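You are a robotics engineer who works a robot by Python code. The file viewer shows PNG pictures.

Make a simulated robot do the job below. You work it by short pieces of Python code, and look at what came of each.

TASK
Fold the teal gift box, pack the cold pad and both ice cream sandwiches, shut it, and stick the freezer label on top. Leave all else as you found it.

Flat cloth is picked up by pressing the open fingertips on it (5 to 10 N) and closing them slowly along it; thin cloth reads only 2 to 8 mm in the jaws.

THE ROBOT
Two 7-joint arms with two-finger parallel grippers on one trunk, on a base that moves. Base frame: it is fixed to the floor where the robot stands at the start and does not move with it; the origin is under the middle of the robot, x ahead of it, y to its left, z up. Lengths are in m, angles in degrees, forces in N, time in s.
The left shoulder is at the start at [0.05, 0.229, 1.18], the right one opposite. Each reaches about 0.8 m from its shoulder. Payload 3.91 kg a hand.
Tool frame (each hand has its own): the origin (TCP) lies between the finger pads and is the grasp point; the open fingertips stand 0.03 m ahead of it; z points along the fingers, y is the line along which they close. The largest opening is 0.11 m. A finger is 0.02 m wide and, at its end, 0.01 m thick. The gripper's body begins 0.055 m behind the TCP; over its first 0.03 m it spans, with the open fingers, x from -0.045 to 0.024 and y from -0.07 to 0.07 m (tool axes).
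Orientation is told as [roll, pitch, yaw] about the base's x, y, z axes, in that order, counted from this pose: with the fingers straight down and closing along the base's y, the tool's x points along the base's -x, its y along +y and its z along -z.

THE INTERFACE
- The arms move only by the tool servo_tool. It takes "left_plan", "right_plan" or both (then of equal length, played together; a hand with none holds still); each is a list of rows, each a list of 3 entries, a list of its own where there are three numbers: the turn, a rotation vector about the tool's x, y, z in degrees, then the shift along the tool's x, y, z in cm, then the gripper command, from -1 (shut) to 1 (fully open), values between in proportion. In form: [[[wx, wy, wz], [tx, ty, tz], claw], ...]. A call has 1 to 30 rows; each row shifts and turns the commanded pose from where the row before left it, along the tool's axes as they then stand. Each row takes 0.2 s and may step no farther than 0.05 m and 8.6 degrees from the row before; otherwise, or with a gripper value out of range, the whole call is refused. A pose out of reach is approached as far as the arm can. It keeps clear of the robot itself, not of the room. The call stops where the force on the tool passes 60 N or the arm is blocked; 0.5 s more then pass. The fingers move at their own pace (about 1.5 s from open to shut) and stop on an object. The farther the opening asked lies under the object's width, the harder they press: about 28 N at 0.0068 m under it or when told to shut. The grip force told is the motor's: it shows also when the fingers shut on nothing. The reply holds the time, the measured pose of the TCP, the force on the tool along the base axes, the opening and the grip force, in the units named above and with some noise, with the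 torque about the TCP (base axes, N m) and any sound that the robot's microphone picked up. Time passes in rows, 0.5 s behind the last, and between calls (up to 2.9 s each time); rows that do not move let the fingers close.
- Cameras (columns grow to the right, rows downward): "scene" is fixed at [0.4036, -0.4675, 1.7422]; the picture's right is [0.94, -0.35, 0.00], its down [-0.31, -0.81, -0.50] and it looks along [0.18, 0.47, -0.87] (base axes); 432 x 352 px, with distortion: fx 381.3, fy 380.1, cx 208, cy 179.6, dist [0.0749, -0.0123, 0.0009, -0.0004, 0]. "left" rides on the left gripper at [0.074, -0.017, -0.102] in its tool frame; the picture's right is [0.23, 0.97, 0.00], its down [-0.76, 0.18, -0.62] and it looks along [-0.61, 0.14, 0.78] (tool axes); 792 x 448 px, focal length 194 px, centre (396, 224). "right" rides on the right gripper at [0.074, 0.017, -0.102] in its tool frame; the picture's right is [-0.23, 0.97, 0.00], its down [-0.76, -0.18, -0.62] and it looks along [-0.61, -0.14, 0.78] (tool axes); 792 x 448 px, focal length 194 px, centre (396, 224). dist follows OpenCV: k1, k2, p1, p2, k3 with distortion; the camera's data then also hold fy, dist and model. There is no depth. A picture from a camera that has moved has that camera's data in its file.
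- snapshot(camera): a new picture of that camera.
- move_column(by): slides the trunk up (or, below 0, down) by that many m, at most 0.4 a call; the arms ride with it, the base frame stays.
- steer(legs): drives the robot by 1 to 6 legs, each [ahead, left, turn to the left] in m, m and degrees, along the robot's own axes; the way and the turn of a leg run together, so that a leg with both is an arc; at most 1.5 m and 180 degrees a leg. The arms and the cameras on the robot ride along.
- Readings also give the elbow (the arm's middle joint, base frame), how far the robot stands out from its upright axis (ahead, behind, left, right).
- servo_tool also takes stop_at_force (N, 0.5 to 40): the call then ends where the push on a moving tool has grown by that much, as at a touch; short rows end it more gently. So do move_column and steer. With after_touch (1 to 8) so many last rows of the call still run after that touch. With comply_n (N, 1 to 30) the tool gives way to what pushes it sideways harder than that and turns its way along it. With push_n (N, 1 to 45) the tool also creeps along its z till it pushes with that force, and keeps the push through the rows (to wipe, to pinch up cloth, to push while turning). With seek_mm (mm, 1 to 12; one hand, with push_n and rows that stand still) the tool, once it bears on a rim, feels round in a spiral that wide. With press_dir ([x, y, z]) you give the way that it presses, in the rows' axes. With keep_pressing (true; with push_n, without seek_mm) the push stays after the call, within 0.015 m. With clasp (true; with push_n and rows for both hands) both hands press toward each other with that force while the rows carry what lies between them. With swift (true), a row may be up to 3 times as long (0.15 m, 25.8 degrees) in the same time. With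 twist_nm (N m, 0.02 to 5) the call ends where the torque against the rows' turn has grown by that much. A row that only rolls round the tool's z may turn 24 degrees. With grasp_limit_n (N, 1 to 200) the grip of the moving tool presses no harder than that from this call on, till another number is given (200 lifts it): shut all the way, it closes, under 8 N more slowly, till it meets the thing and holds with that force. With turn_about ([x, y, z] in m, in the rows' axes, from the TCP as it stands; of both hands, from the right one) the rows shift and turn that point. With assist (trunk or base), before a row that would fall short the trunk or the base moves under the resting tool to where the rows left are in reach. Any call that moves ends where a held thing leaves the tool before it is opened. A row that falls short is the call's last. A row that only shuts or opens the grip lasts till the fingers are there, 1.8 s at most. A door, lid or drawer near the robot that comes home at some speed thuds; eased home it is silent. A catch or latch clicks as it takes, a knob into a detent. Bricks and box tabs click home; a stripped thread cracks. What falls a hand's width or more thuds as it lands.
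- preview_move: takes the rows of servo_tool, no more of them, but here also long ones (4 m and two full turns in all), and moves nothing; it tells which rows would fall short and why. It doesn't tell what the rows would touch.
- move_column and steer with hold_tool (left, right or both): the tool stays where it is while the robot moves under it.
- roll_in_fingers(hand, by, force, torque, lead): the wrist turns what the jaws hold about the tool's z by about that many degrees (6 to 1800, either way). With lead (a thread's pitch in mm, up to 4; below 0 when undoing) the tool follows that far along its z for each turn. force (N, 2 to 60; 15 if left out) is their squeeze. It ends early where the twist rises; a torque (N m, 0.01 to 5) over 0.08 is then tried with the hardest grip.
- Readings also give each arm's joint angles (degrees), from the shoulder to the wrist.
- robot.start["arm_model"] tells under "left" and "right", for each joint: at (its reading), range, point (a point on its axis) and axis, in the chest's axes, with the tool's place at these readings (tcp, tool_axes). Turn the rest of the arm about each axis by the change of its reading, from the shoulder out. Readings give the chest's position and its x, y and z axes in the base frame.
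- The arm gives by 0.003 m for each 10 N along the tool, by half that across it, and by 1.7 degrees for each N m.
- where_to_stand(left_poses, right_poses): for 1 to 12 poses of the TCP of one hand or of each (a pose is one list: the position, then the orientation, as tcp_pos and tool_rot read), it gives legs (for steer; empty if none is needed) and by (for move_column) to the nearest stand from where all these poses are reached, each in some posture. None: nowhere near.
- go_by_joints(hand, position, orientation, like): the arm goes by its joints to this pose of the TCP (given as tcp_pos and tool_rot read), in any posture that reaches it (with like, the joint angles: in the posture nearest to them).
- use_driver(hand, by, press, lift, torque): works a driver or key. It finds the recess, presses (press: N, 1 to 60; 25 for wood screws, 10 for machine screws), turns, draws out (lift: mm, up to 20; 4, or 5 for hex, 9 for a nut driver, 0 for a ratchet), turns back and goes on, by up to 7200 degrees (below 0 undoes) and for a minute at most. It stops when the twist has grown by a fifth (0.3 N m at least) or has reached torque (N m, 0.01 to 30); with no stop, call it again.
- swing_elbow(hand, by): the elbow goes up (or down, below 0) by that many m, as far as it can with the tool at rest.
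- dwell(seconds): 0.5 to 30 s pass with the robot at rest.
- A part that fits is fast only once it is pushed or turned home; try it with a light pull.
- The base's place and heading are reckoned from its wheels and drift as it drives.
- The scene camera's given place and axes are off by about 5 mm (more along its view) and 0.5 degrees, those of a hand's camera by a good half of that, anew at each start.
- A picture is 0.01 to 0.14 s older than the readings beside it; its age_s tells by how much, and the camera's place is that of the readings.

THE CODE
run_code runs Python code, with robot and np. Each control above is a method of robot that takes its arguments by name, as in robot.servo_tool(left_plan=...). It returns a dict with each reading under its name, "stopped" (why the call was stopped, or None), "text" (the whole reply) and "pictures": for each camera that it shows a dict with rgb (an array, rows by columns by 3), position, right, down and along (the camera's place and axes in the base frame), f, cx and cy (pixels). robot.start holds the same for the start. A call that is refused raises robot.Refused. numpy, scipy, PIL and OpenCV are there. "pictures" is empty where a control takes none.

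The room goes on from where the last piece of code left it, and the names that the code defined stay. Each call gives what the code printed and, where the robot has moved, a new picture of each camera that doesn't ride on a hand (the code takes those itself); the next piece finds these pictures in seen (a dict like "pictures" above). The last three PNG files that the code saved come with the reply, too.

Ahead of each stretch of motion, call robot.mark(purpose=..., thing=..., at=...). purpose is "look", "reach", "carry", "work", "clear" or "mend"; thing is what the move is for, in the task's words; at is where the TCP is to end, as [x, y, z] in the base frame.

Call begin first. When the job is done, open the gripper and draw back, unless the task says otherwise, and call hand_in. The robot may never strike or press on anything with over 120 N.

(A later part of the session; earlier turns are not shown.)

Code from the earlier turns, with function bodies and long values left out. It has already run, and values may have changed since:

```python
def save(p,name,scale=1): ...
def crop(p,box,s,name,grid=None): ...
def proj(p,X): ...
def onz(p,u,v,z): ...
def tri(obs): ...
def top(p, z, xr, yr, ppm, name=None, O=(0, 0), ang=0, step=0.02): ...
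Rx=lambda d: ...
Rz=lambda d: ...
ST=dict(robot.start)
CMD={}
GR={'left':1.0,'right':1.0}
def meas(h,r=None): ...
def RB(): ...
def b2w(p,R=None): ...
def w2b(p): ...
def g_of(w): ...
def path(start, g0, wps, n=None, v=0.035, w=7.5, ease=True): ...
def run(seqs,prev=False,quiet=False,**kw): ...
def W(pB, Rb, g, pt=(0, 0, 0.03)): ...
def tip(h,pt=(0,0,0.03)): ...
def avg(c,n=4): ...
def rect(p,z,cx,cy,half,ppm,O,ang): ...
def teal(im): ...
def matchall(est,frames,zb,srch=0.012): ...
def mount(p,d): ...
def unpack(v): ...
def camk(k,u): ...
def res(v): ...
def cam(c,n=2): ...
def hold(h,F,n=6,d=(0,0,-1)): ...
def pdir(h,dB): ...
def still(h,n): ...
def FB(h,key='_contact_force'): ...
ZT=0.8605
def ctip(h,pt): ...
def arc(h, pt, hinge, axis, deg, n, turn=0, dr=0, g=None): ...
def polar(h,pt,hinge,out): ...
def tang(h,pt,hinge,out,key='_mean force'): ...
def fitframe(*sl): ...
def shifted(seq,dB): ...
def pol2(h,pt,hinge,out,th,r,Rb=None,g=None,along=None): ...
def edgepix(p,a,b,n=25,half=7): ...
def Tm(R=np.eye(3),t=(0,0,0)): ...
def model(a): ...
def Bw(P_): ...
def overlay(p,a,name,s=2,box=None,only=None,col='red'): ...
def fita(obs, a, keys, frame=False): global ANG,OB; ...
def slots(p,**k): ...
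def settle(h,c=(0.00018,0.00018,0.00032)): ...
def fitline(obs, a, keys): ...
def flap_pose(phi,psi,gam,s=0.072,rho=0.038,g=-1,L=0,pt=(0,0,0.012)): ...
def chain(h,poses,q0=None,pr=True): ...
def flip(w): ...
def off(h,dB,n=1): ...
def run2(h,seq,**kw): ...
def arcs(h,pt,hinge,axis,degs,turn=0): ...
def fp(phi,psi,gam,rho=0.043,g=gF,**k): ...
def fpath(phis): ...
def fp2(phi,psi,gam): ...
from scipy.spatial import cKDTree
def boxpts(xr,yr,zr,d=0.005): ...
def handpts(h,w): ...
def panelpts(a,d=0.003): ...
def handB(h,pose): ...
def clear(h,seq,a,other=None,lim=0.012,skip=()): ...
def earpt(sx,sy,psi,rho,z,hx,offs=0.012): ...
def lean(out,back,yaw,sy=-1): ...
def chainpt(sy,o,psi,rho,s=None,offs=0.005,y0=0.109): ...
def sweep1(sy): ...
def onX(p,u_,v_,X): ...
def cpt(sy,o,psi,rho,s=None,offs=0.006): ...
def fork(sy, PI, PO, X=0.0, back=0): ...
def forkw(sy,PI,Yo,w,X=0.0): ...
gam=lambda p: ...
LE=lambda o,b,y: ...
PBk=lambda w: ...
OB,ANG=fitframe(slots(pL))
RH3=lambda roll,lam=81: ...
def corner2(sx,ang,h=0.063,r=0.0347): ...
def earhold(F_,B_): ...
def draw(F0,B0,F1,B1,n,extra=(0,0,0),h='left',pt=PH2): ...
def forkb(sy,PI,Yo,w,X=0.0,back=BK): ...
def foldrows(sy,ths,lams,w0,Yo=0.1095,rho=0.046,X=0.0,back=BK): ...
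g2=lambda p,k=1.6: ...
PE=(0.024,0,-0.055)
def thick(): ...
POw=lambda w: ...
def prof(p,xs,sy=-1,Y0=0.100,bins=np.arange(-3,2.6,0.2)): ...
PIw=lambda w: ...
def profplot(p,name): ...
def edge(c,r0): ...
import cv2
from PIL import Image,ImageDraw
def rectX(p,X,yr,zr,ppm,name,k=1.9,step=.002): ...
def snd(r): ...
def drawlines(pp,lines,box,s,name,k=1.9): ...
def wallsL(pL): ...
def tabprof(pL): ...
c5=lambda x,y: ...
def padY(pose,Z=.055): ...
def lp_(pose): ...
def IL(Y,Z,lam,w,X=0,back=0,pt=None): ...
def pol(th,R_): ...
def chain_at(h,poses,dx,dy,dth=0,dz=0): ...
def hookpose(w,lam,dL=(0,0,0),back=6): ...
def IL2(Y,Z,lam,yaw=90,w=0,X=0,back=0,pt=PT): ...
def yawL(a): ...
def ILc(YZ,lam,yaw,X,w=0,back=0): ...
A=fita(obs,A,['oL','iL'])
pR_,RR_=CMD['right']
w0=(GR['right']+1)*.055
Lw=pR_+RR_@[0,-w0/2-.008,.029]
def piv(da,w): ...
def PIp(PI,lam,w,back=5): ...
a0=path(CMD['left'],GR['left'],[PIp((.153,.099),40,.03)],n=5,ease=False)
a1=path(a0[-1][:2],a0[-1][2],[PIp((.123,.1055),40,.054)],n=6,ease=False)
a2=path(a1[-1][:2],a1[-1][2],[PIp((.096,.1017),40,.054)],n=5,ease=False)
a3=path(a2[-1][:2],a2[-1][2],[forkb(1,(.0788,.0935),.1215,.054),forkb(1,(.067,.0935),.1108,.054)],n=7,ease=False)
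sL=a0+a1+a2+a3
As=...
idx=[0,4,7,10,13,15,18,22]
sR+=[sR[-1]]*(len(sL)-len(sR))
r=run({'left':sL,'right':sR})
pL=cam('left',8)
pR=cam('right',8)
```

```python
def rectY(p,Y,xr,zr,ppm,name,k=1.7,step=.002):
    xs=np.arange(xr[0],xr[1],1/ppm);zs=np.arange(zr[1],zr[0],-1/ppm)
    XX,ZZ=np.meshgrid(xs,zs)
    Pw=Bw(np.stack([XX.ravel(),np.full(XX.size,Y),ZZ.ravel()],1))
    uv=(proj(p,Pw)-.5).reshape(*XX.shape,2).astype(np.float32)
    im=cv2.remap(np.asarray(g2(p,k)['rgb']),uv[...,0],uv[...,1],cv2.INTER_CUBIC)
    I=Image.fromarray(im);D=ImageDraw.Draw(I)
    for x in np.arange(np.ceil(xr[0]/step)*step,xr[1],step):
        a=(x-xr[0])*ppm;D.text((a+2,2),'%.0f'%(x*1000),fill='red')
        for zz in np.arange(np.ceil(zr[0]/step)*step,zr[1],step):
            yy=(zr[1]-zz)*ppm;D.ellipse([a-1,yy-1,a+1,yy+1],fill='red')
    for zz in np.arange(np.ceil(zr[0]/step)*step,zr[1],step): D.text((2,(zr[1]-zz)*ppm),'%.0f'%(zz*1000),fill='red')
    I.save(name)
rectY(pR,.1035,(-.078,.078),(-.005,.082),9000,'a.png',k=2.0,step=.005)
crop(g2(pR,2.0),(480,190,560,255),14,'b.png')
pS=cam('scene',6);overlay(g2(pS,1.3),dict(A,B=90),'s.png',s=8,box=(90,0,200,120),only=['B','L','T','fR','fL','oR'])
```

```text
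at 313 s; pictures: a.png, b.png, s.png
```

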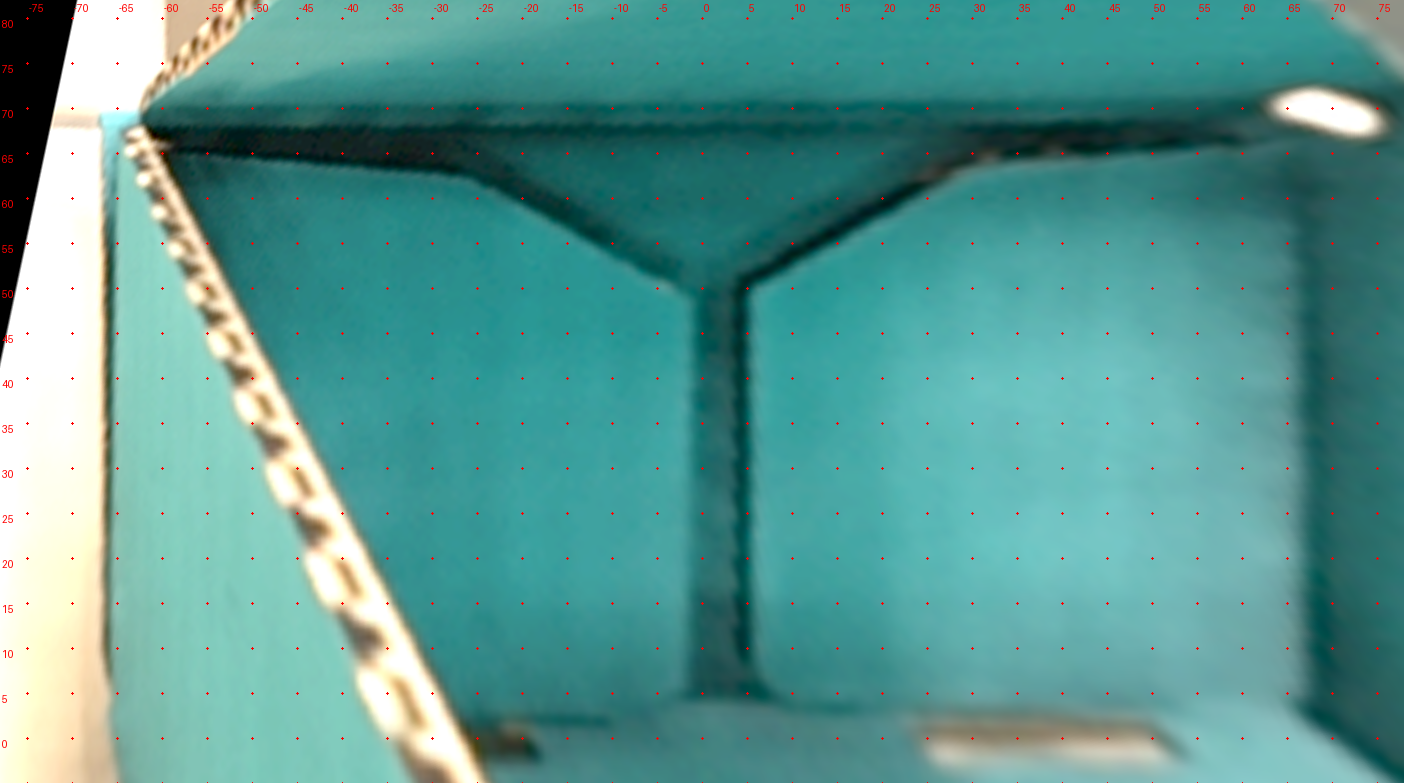

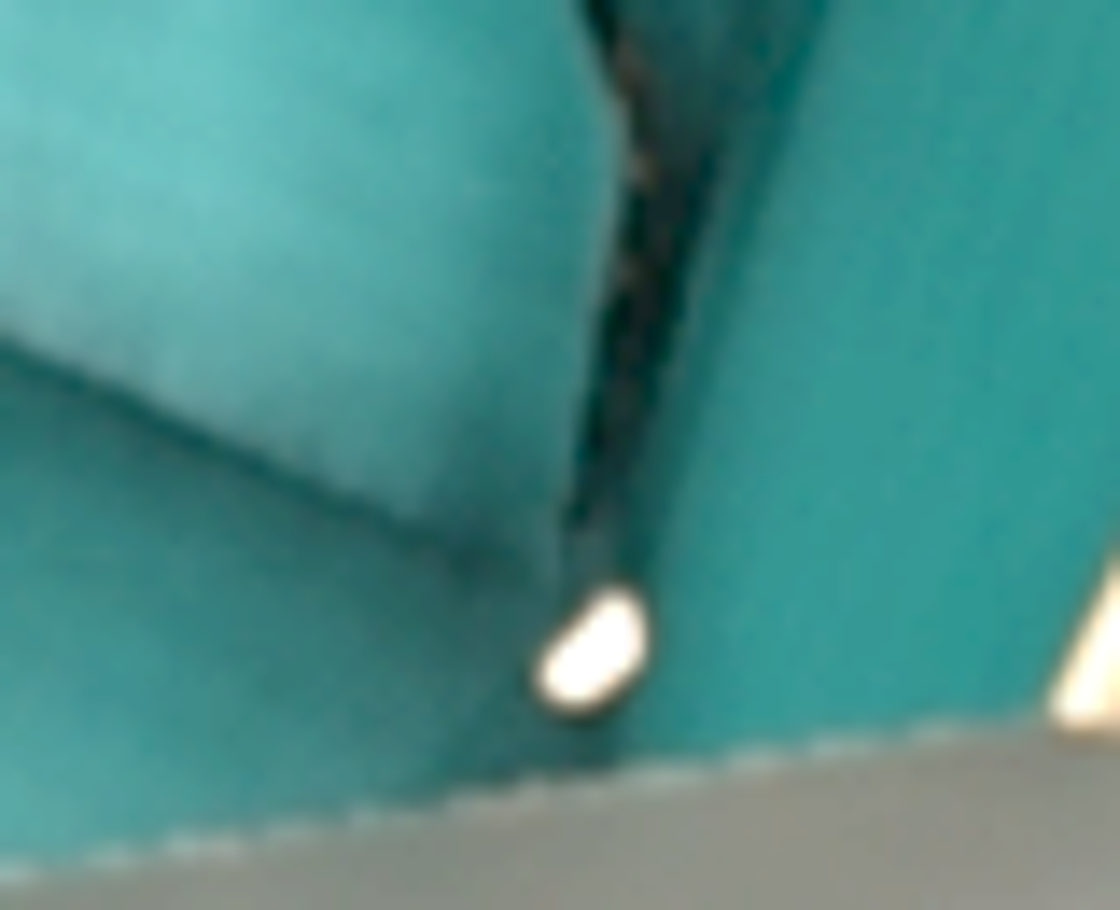

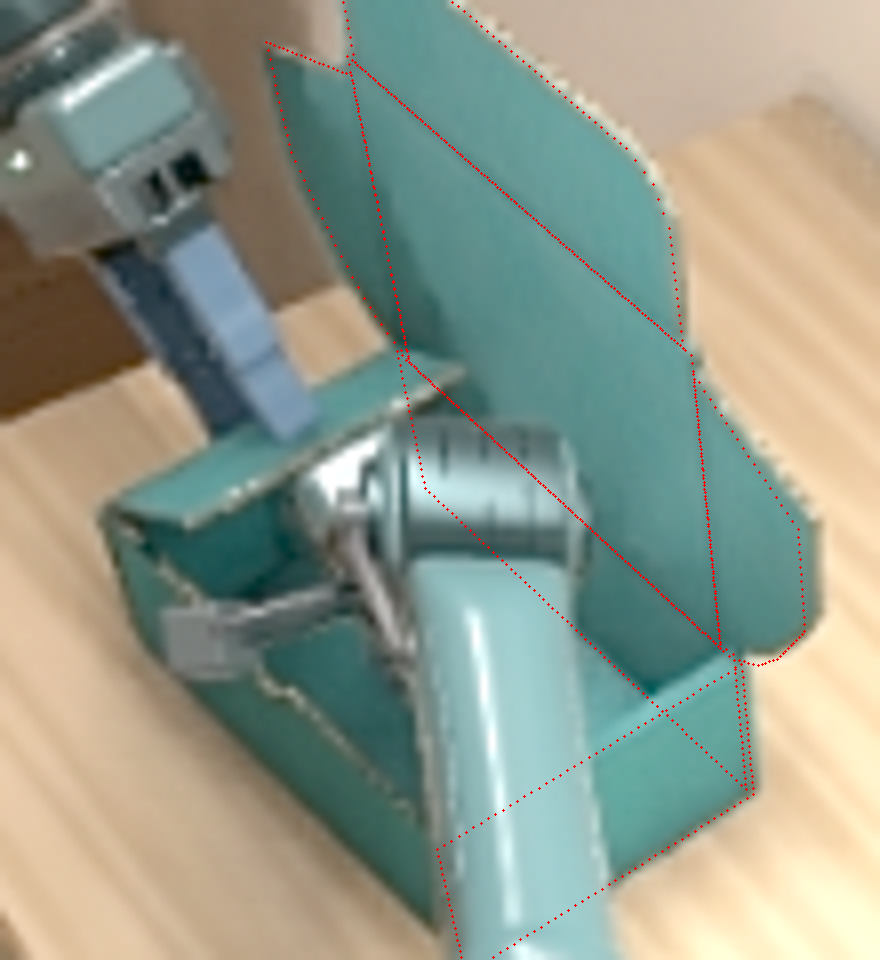

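```python
pm,Rm=meas('right');Lm=pm+Rm@[0,-.008,.029]
G=np.array([[.024,y,z] for y in np.linspace(-.0525,.0525,43) for z in np.linspace(-.105,-.058,24)])
def minX(a):
    Q=Rz(a);P=(Lm+(pm+G@Rm.T-Lm)@Q.T);Pb=np.array([w2b(x) for x in P]);m=Pb[:,2]<.069;i=np.argmin(Pb[m,0]);return Pb[m][i].round(4),G[m][i]
for a in(0,-10,-14,-16,-18,-20): print(a,minX(a))
def wallX(pL):
    im=np.asarray(top(g2(pL,1.6),ZT+.069,(-.072,-.056),(.084,.098),20000,None,O=OB,ang=ANG,step=1)).astype(float)
    pr=(im[...,0]/(im[...,1]+1)).mean(1);xs=-.056-np.arange(len(pr))/20000;m=pr>(pr.max()+pr.min())/2
    return xs[m].max().round(4),xs[m].min().round(4)
print(wallX(pL))
```

```text
0 (array([-0.0353, -0.0774,  0.0679]), array([ 0.024 , -0.0525, -0.0866]))
-10 (array([-0.0524, -0.0692,  0.0679]), array([ 0.024 , -0.0525, -0.0866]))
-14 (array([-0.0587, -0.0651,  0.0679]), array([ 0.024 , -0.0525, -0.0866]))
-16 (array([-0.0618, -0.063 ,  0.0679]), array([ 0.024 , -0.0525, -0.0866]))
-18 (array([-0.0648, -0.0606,  0.0679]), array([ 0.024 , -0.0525, -0.0866]))
-20 (array([-0.0677, -0.0582,  0.0679]), array([ 0.024 , -0.0525, -0.0866]))
(np.float64(-0.0622), np.float64(-0.0646))
at 313 s; pictures: none, as the robot has not moved
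```

```python
pR_,RR_=CMD['right'];Lw=pR_+RR_@[0,-.008,.029]
def yawR(a): Q=Rz(a);return (Lw+Q@(pR_-Lw),Q@RR_,GR['right'])
sq=[yawR(a) for a in(-2.5,-7,-11.5,-14.5,-16.2,-17)]
robot.mark(purpose='work',thing='teal gift box: front wall upright',at=[float(x) for x in sq[-1][0]])
r=run({'right':sq});snd(r);print(FB('right','_torque'),FB('left'))
pL=cam('left',6);pR=cam('right',6);print(wallX(pL))
top(g2(pL,1.6),ZT+.069,(-.078,-.05),(.06,.116),20000,'t.png',O=OB,ang=ANG,step=.002);
rectY(pR,.1035,(-.078,.078),(-.005,.082),9000,'a.png',k=2.0,step=.005)
```

```text
right aim-meas mm [-1.   1.4 -3.4]
right B [-0.0035  0.013   0.0316] rpyB [ 35.7  -4.  -21.1] F_B [ 0.3 -3.8 10.1] open 0.0 gf 21.7 q [  61   12  -78   88 -120   58  -95]
t 314.1 stopped None chest [0.0703, 0.1883, 1.1798] ["right joints allow a turn about the tool's z of: [220.0, -90.0]"]
[0.1  0.12 0.36] [-1.1  4.1  2.1]
(np.float64(-0.0634), np.float64(-0.0668))
at 314 s; pictures: scene, t.png, a.png
```

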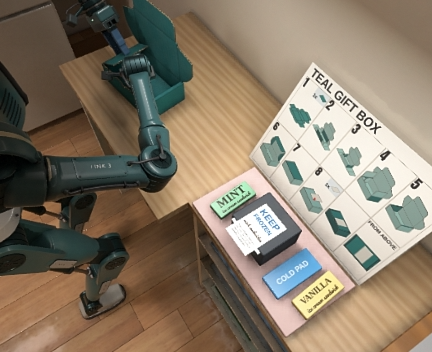

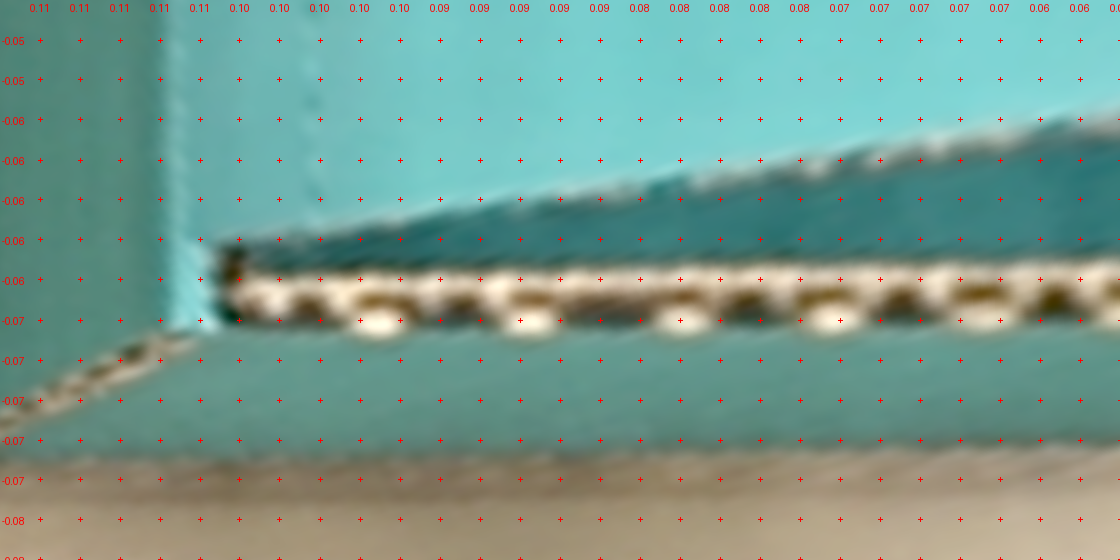

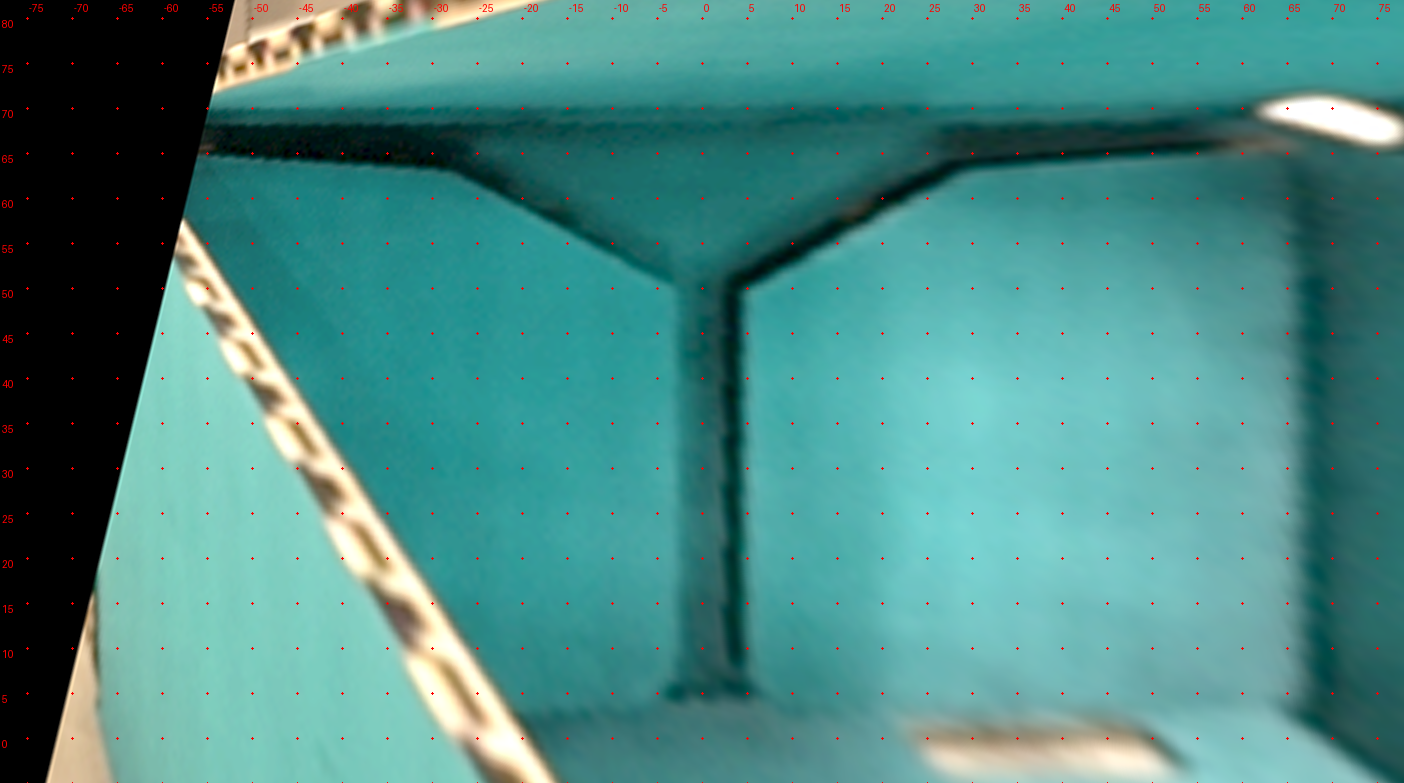

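```python
A.update(F=90,B=90.4)
ths=[20,12,4,-4,-12,-20,-28,-36,-43,-50,-56,-62,-68,-73]
lams=[35,32,28,24,20,16,13,10,7,5,3.5,2.5,1.5,1]
sq=foldrows(1,ths,lams,.054,Yo=.1088)
for th,x in zip(ths,sq):
    w=(x[2]+1)*.055;print(th,round(w,4),w2b(x[0]+x[1]@[0,-w/2,.03]).round(4),w2b(x[0]+x[1]@[0,w/2,.03]).round(4))
rp=(*meas('right'),-1)
G2=np.array([[x,y,z] for x in(-.01,0,.01) for y in(-1,1) for z in np.linspace(-.055,.03,35)]);G2[:,1]*=np.where(G2[:,2]>.005,.01,.0175)
P2=np.array([w2b(rp[0]+rp[1]@g) for g in G2])
for c in((.1005,.0695),(.102,.073)): print(np.min(np.hypot(P2[:,1]-c[0],P2[:,2]-c[1])))
clear('left',sq[::3],[dict(A,sL=min(.6*(90-t),85),iL=90-t-min(.6*(90-t),85)) for t in ths[::3]],other=rp,lim=.004)
run({'left':sq},prev=True);
```

```text
20 0.054 [-0.      0.0646  0.0921] [-0.      0.1088  0.0612]
12 0.054 [-0.      0.063   0.0859] [-0.      0.1088  0.0573]
4 0.054 [-0.      0.0611  0.0795] [0.     0.1088 0.0542]
-4 0.054 [0.     0.0595 0.073 ] [0.     0.1088 0.051 ]
-12 0.054 [-0.      0.0581  0.0665] [-0.      0.1088  0.048 ]
-20 0.0488 [-0.      0.0619  0.0601] [-0.      0.1088  0.0467]
-28 0.0488 [-0.      0.0613  0.054 ] [-0.      0.1088  0.043 ]
-36 0.0426 [-0.      0.0668  0.0482] [-0.      0.1088  0.0408]
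-43 0.0392 [-0.      0.0699  0.0436] [-0.      0.1088  0.0388]
-50 0.0355 [-0.      0.0735  0.0394] [-0.      0.1088  0.0363]
-56 0.0319 [-0.      0.0769  0.0361] [-0.      0.1088  0.0342]
-62 0.0281 [-0.      0.0807  0.0333] [-0.      0.1088  0.032 ]
-68 0.0241 [-0.      0.0847  0.0308] [-0.      0.1088  0.0302]
-73 0.0206 [-0.      0.0882  0.0292] [0.     0.1088 0.0288]
0.0751619192213144
0.07806672524207853
0 [-0.     0.087  0.077] ['fing-oL 1', 'fing-iL 3', 'fing-OTHER 19']
1 [0.    0.084 0.062] ['fing-oL 1', 'fing-iL 3', 'fing-OTHER 13', 'body-OTHER 30']
2 [0.    0.085 0.049] ['fing-oL 1', 'fing-iL 3', 'fing-OTHER 12', 'body-OTHER 3']
3 [-0.     0.091  0.038] ['fing-oL 1', 'fing-sL 4', 'fing-iL 2', 'fing-OTHER 16', 'body-OTHER 1']
4 [-0.     0.097  0.031] ['fing-oL 1', 'fing-sL 2', 'fing-iL 1', 'fing-OTHER 22', 'body-OTHER 1']
every row is in reach
at 314 s; pictures: scene
```

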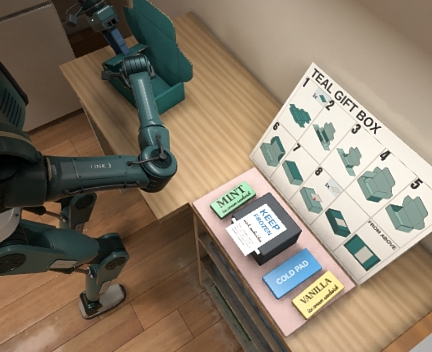

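```python
robot.mark(purpose='work',thing='teal gift box: left inner wall',at=[float(x) for x in sq[-1][0]])
r=run({'left':sq});snd(r);print(FB('right'),FB('left','_torque'))
pL=cam('left',6);pR=cam('right',6)
A.update(sL=75,iL=88)
overlay(g2(pL,1.6),A,'o.png',s=4,box=(280,20,560,270),only=['F','oL','sL','iL','slot-11']);crop(g2(pR,1.9),(330,0,620,270),4,'r.png')
```

```text
left aim-meas mm [-0.1 -0.6 -6.9]
left B [-0.0026  0.0996  0.0658] rpyB [-0.7 -5.3  0.1] F_B [-0.2  6.7 12.1] open 0.0216 gf 7.2 q [  85   47  -95  106 -101   80 -112]
t 317.2 stopped None chest [0.07, 0.1873, 1.1785] ["left joints allow a turn about the tool's z of: [60.0, -290.0]"]
[ 1.44 -2.84 10.5 ] [0.26 0.01 0.06]
at 317 s; pictures: scene, o.png, r.png
```

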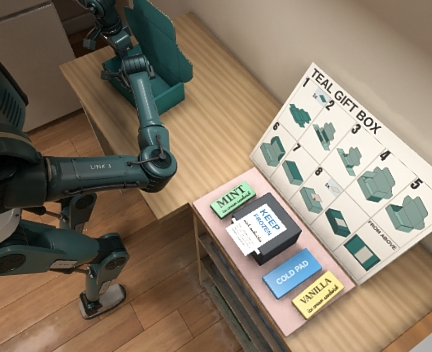

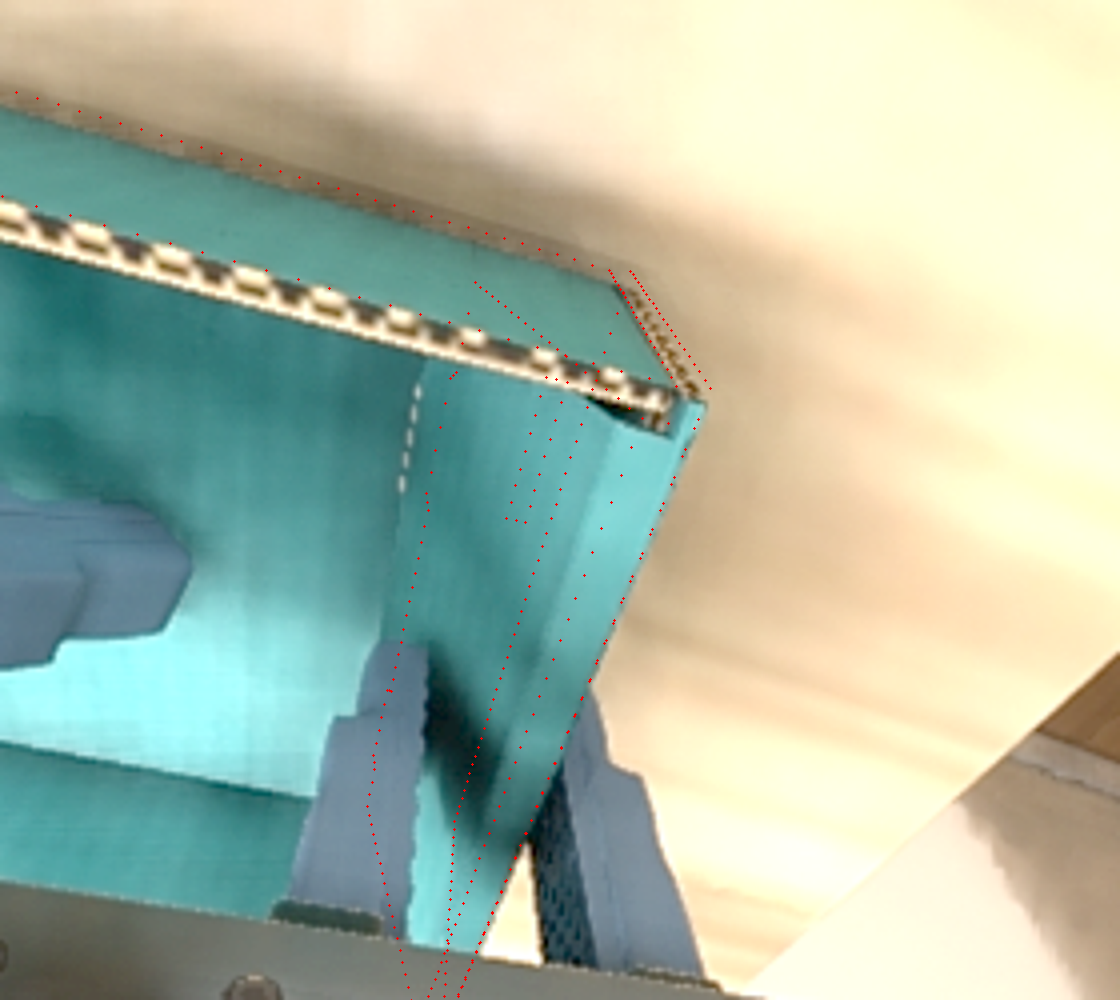

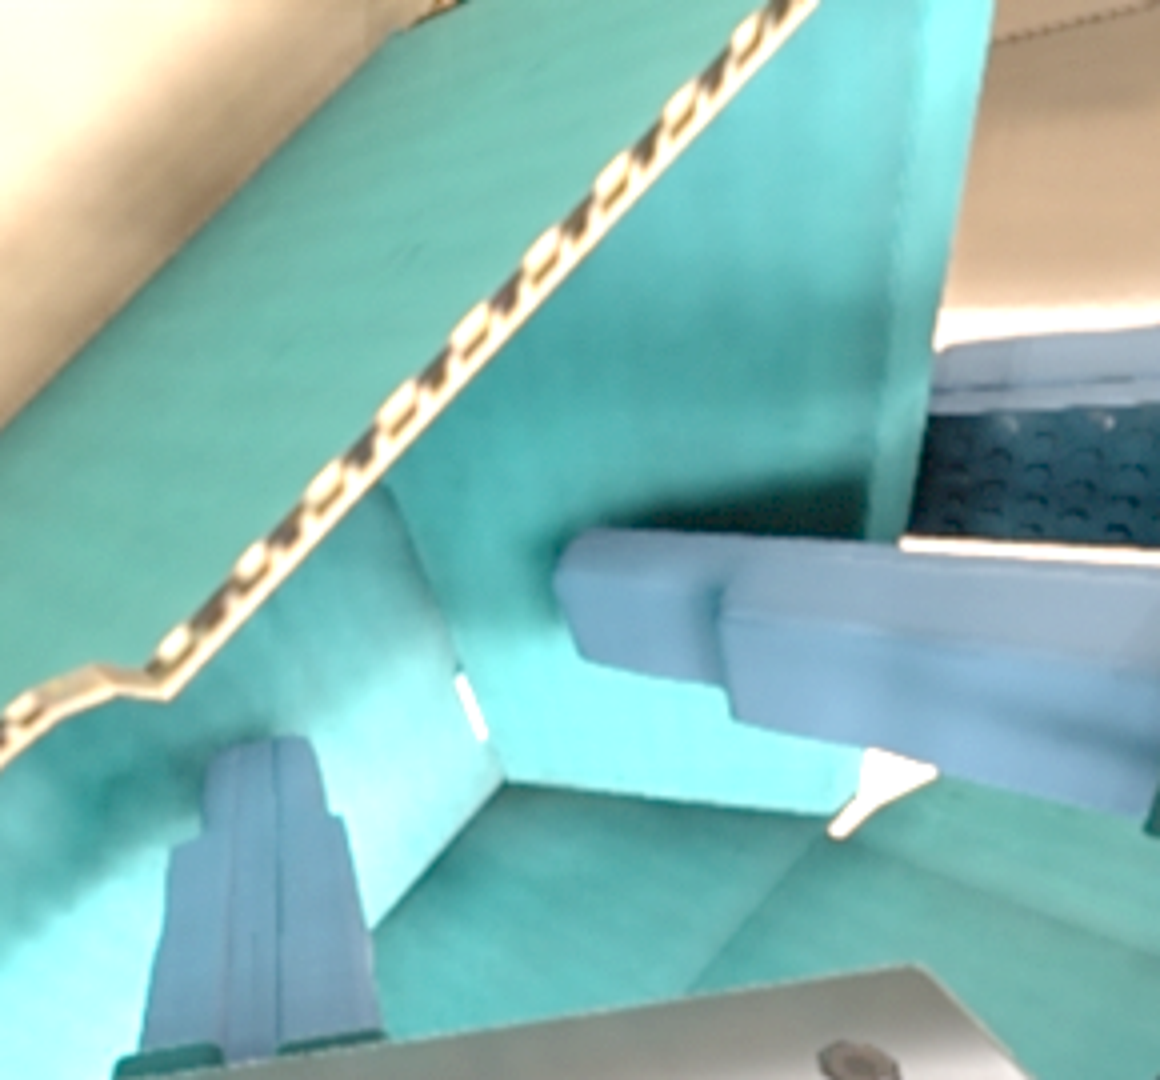

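```python
def boxpts(lo,hi,d=.004):
    ax=[np.linspace(a,b,int((b-a)/d)+2) for a,b in zip(lo,hi)];G=np.array(np.meshgrid(*ax)).reshape(3,-1).T
    return G[np.any((G==np.array(lo))|(G==np.array(hi)),1)]
def handtrue(h,pose):
    p,R,g=pose;w=(g+1)*.055;s=1 if h=='right' else -1
    P=[boxpts((-.045,-.054,-.107),(.025,.054,-.056)),boxpts((.055,s*.017-.021,-.125),(.097,s*.017+.021,-.088))]
    for k in(1,-1):
        a,b=sorted((k*w/2,k*(w/2+.01)));P.append(boxpts((-.01,a,.005),(.01,b,.03)))
        a,b=sorted((k*w/2,k*(w/2+.018)));P.append(boxpts((-.012,a,-.056),(.012,b,.005)))
    return np.vstack(P)@R.T+p
def gap(pl,pr): return round(float(cKDTree(handtrue('left',pl)).query(handtrue('right',pr))[0].min()),4)
def OL(Yo,Z,lam,w,back=5,X=0): return W((X,Yo,Z),lean(lam,back,0,1),g_of(w),(0,w/2,.03))
w_=ST['left_opening'];print(tip('left',(0,-w_/2,.03)),tip('left',(0,w_/2,.03)))
rp=(*meas('right'),-1)
for x in(OL(.1098,.036,1,.022),OL(.1098,.012,0,.032),OL(.1098,.012,2,.032),OL(.1098,.013,3,.02),OL(.1098,.013,0,.01)): print(gap(x,rp))
print(w2b(tri([(pL,280+410/4,20+440/4),(pR,330+0,0)])) if 0 else '', w2b(onz(pL,280+410/4,20+440/4,ZT+.0045)),w2b(onz(pR,330+470/4,705/4,ZT+.0045)))
```

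```text
[0.0002 0.0884 0.0361] [0.0002 0.11   0.0358]
0.0179
0.0057
0.0088
0.0164
0.0166
 [-0.0327  0.0767  0.0045] [0.0344 0.075  0.0045]
at 317 s; pictures: none, as the robot has not moved
```

```python
pm,Rm=meas('right')
wpR=[(pm+RB()@[.003,-.002,.012],Rm,-1),(pm+RB()@[.004,-.012,.05],Rm,-1),W((-.005,-.05,.115),lean(20,6,-12),g_of(.02)),W((-.02,-.13,.15),lean(8,6,-5),g_of(.06))]
sR=path(CMD['right'],GR['right'],wpR,v=.03)
# left: commanded pose is about 7 mm below the measured one
sL=[OL(.1095,.033,1,.026),OL(.1095,.033,1,.026),OL(.1095,.027,1.2,.026),OL(.1095,.02,1.2,.031),OL(.1095,.0145,1,.0345),OL(.1095,.012,1,.0345)]
sL+=[sL[-1]]*(len(sR)-len(sL));print(len(sR),[gap(a,b) for a,b in zip(sL,sR)])
robot.mark(purpose='work',thing='teal gift box: left inner wall',at=[float(x) for x in sL[-1][0]])
r=run({'left':sL,'right':sR});snd(r)
w_=ST['left_opening'];print(tip('left',(0,-w_/2,.03)),tip('left',(0,w_/2,.03)))
CMD['right']=meas('right')
pL=cam('left',6);pR=cam('right',6)
crop(g2(pL,1.6),(280,20,560,270),4,'o.png');save(g2(pR,1.6),'r.png',2)
```

```text
10 [0.0115, 0.0151, 0.0234, 0.0332, 0.0467, 0.0683, 0.0867, 0.1065, 0.1222, 0.1297]
left aim-meas mm [ 0.2  0.7 -0.8]
right aim-meas mm [-2.   2.9  4. ]
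left B [-0.0028  0.092   0.043 ] rpyB [-1.4 -5.   0. ] F_B [-0.3 -0.6  2. ] open 0.0347 gf 1.3 q [  83   46  -96  105 -102   78 -112]
right B [-0.0211 -0.1371  0.1755] rpyB [ 9.1 -5.  -6. ] F_B [0.5 0.5 0.4] open 0.0597 gf 0.0 q [  83   24  -73   97  -96   95 -111]
t 319.6 stopped None chest [0.07, 0.1875, 1.1753] ["left joints allow a turn about the tool's z of: [60.0, -290.0]", "right joints allow a turn about the tool's z of: [280.0, -60.0]"]
[-0.0002  0.074   0.0135] [-0.0001  0.1087  0.0127]
at 320 s; pictures: scene, o.png, r.png
```

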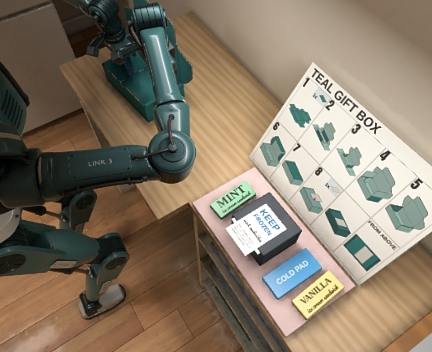

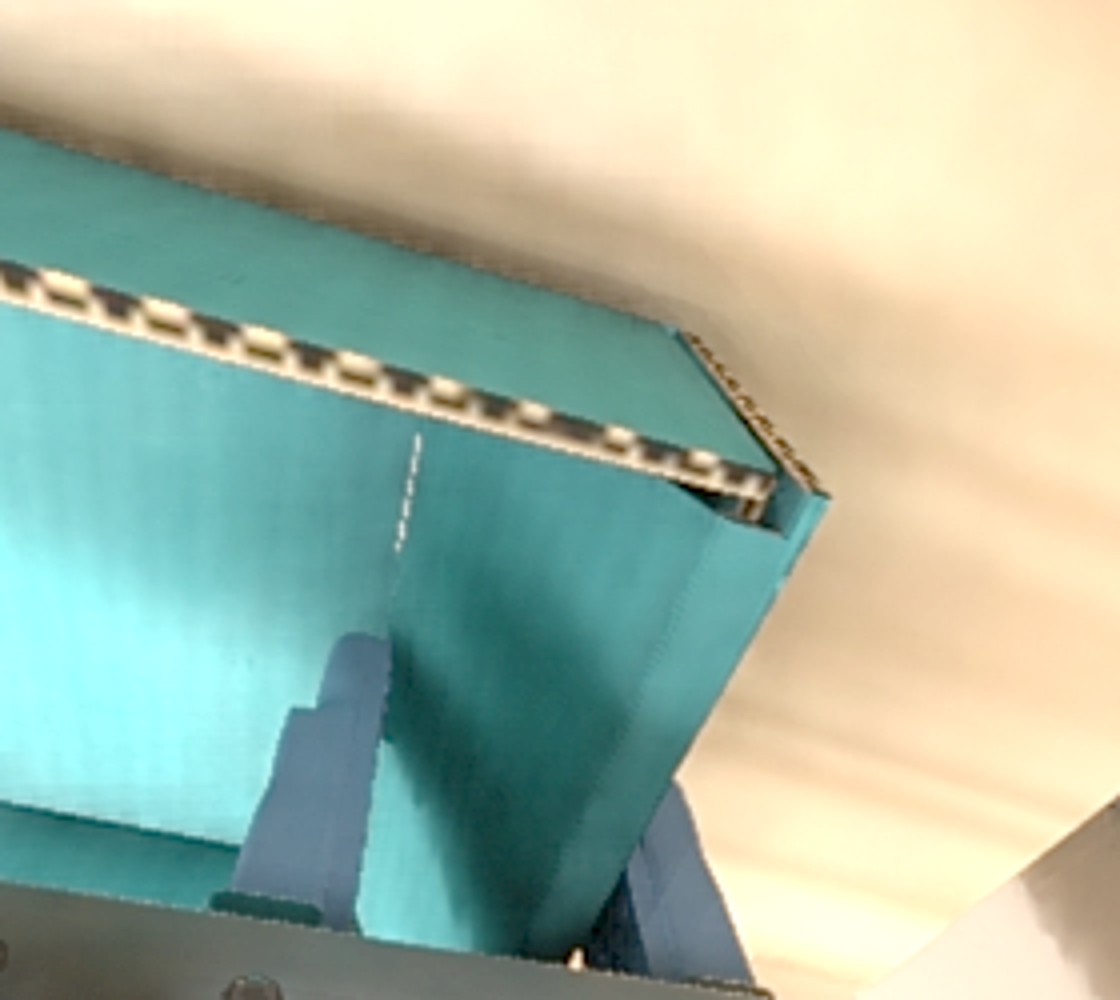

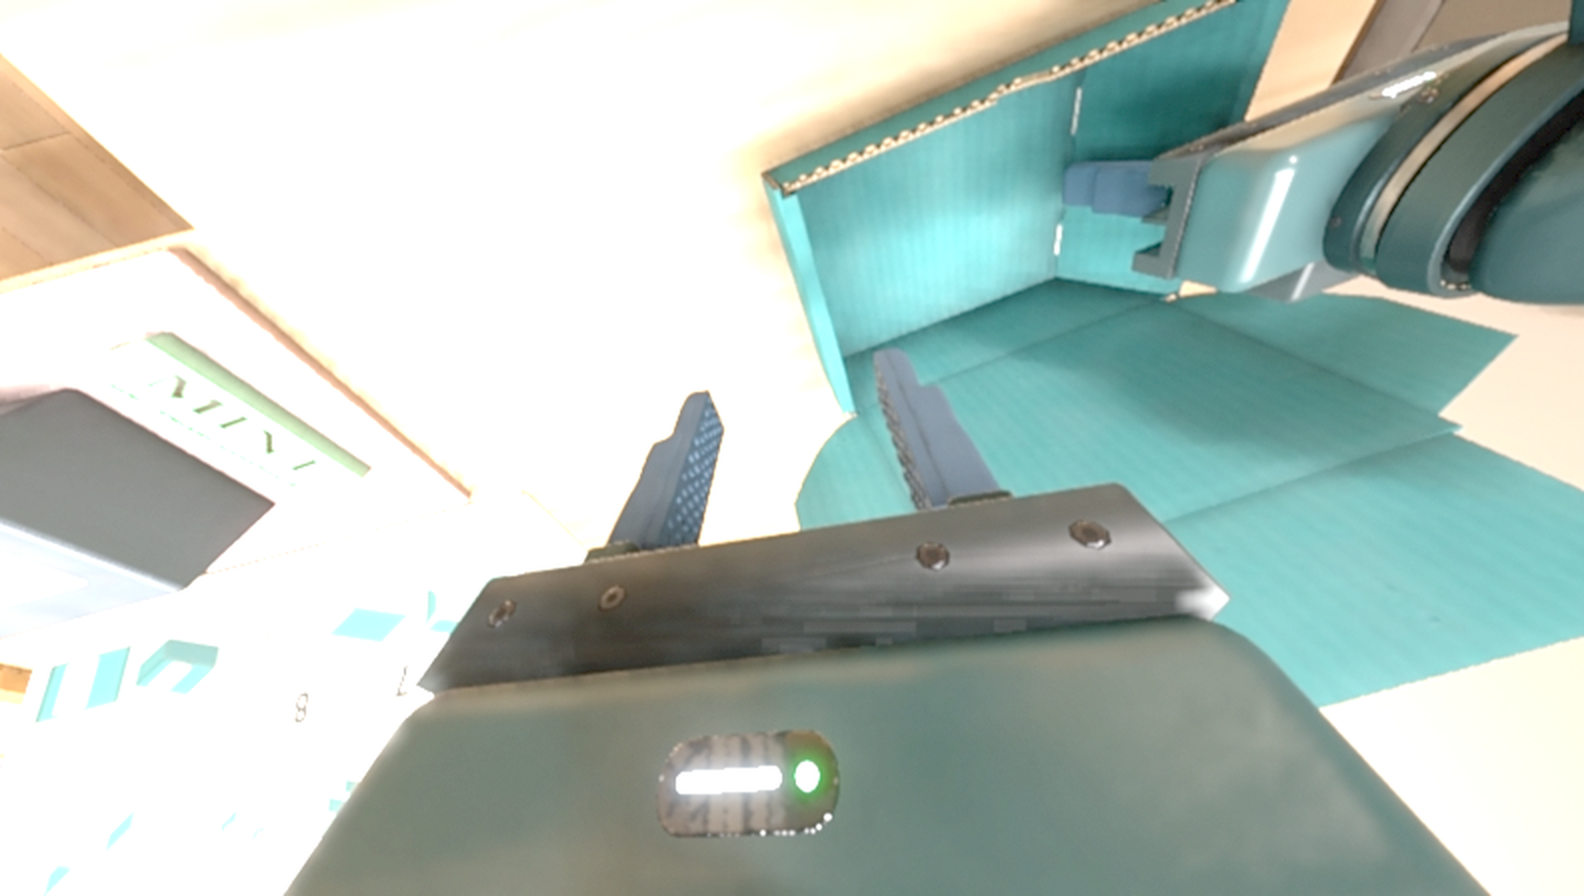

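```python
sL=[OL(.1095,.012,l,w) for w,l in((.031,1.8),(.027,2.5),(.023,3),(.019,3.3),(.015,2.5),(.0115,1))]
x=OL(.1095,.012,-.5,.0095);sL+=[(x[0],x[1],g_of(.003))]*2
robot.mark(purpose='work',thing='teal gift box: left wall tabs',at=[float(v) for v in sL[-1][0]])
r=run({'left':sL},grasp_limit_n=200);snd(r);print([l for l in r['text'].split('\n') if 'ound' in l or 'click' in l])
w_=ST['left_opening'];print(tip('left',(0,-w_/2,.03)),tip('left',(0,w_/2,.03)),FB('left','_torque'))
pL=cam('left',6);pR=cam('right',6)
crop(g2(pL,1.6),(280,20,560,270),4,'o.png');crop(g2(pR,1.8),(490,0,650,170),7,'r.png')
```

```text
left aim-meas mm [ 0.6  1.5 -2.1]
left B [-0.0032  0.103   0.0439] rpyB [-0.2 -5.  -0.2] F_B [-0.6 -1.4  5. ] open 0.0098 gf 13.1 q [  83   47  -96  106 -102   78 -113]
t 321.2 stopped None chest [0.0699, 0.1872, 1.1753] ["left joints allow a turn about the tool's z of: [60.0, -290.0]"]
[]
[-0.0006  0.098   0.014 ] [-0.0005  0.1078  0.014 ] [-0.28  0.01 -0.05]
at 321 s; pictures: scene, o.png, r.png
```

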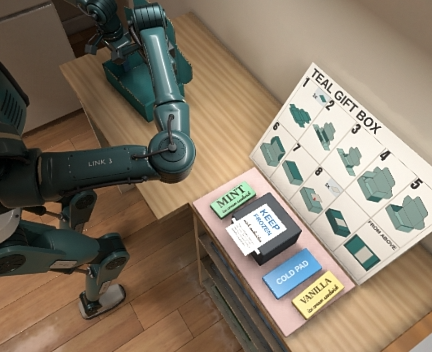

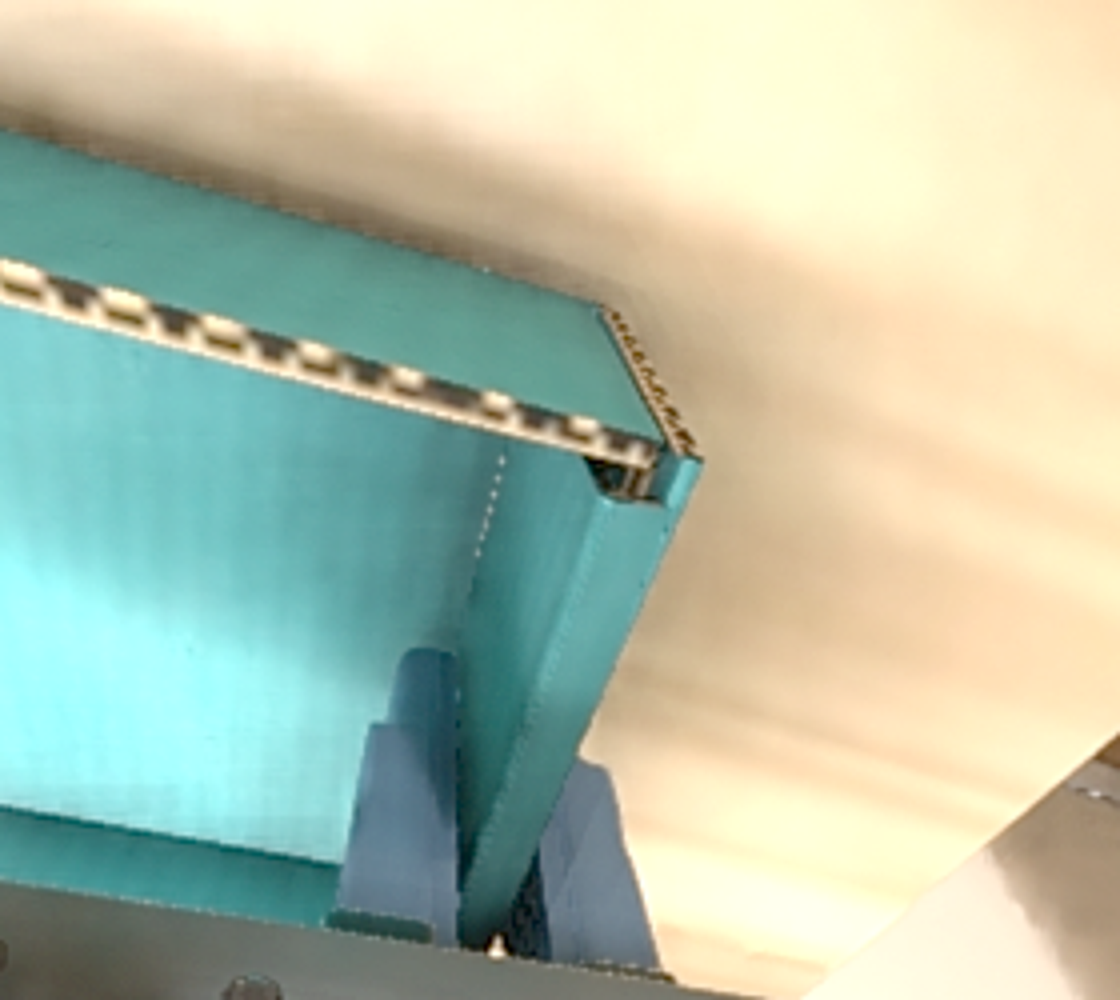

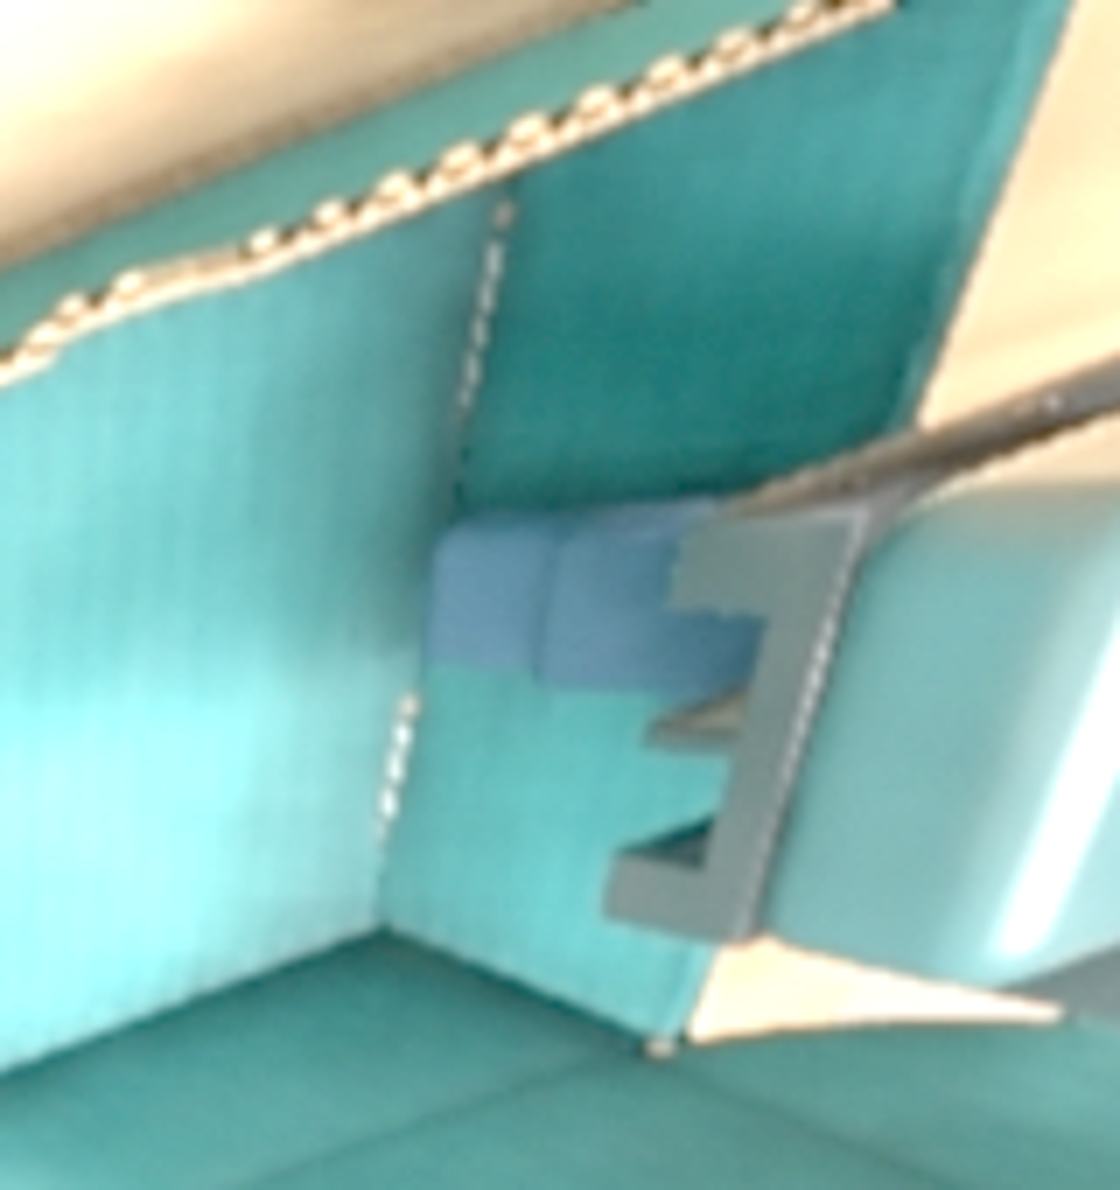

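```python
pm,Rm=meas('left');Yc=tip('left')[1];print(Yc)
Yc=.1038
def PEp(Z,w,back=39.5,X=-.049,lam=-.7): return W((X,Yc,Z),lean(lam,back,0,1),g_of(w),PE)
wp=[W((.004,Yc,.0145),lean(-.3,12,0,1),g_of(.015)),W((.013,Yc,.017),lean(-.5,26,0,1),g_of(.015)),PEp(.0765,.015)]
sq=path(CMD['left'],GR['left'],wp,v=.03,w=7)
sq=[(sq[0][0],sq[0][1],g_of(.015))]+[(a,b,g_of(.015)) for a,b,_ in sq]
sq+=[PEp(.075,.0075),PEp(.072,.0075),PEp(.067,.0075),PEp(.062,.0075),PEp(.0585,.0075),PEp(.057,.0075),PEp(.057,.0075)]
for x in sq: print(w2b(x[0]+x[1]@np.array(PE)).round(4),w2b(x[0]+x[1]@[.01,0,.03]).round(4))
run({'left':sq},prev=True)
robot.mark(purpose='work',thing='teal gift box: left wall tabs',at=[float(v) for v in PEp(.069,.0075)[0]])
r=run({'left':sq});snd(r);print(tip('left',PE),FB('left','_torque'))
pL=cam('left',6);pR=cam('right',6)
def rectXL(p,X,yr,zr,ppm,name): rectX(p,X,yr,zr,ppm,name)
rectX(pL,-.063,(.118,.09),(.062,.084),35000,'a.png');crop(g2(pR,1.8),(490,0,650,170),7,'r.png')
```

```text
0.10287593648997889
[-0.0334  0.1037  0.0942] [-0.0086  0.1044  0.0117]
[-0.0334  0.1037  0.0942] [-0.0086  0.1044  0.0117]
[-0.0374  0.1034  0.0925] [-0.0056  0.1038  0.0124]
[-0.0419  0.1032  0.0881] [-0.0011  0.1038  0.0123]
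[-0.0456  0.1032  0.0832] [0.0037 0.1038 0.0126]
[-0.048   0.1034  0.0792] [0.0091 0.104  0.0147]
[-0.0489  0.1036  0.0773] [0.0137 0.1043 0.018 ]
[-0.049   0.1038  0.0765] [0.0159 0.1045 0.0198]
[-0.049   0.1038  0.075 ] [0.0159 0.1045 0.0183]
[-0.049   0.1038  0.072 ] [0.0159 0.1045 0.0153]
[-0.049   0.1038  0.067 ] [0.0159 0.1045 0.0103]
[-0.049   0.1038  0.062 ] [0.0159 0.1045 0.0053]
[-0.049   0.1038  0.0585] [0.0159 0.1045 0.0018]
[-0.049   0.1038  0.057 ] [0.0159 0.1045 0.0003]
[-0.049   0.1038  0.057 ] [0.0159 0.1045 0.0003]
every row is in reach
left aim-meas mm [  0.5   1.5 -11.4]
left B [0.004  0.1026 0.0412] rpyB [  0.4 -39.2  -0.1] F_B [-1.4  0.8 23.9] open 0.0096 gf 8.1 q [  78   51 -103  123 -150   74  -87]
t 324.3 stopped None chest [0.0705, 0.1868, 1.1772] ["left joints allow a turn about the tool's z of: [110.0, -290.0]", 'heard: click, click']
  >> ['heard: click, click']
[-0.0494  0.1023  0.0687] [0.05 0.75 0.13]
at 324 s; pictures: scene, a.png, r.png
```

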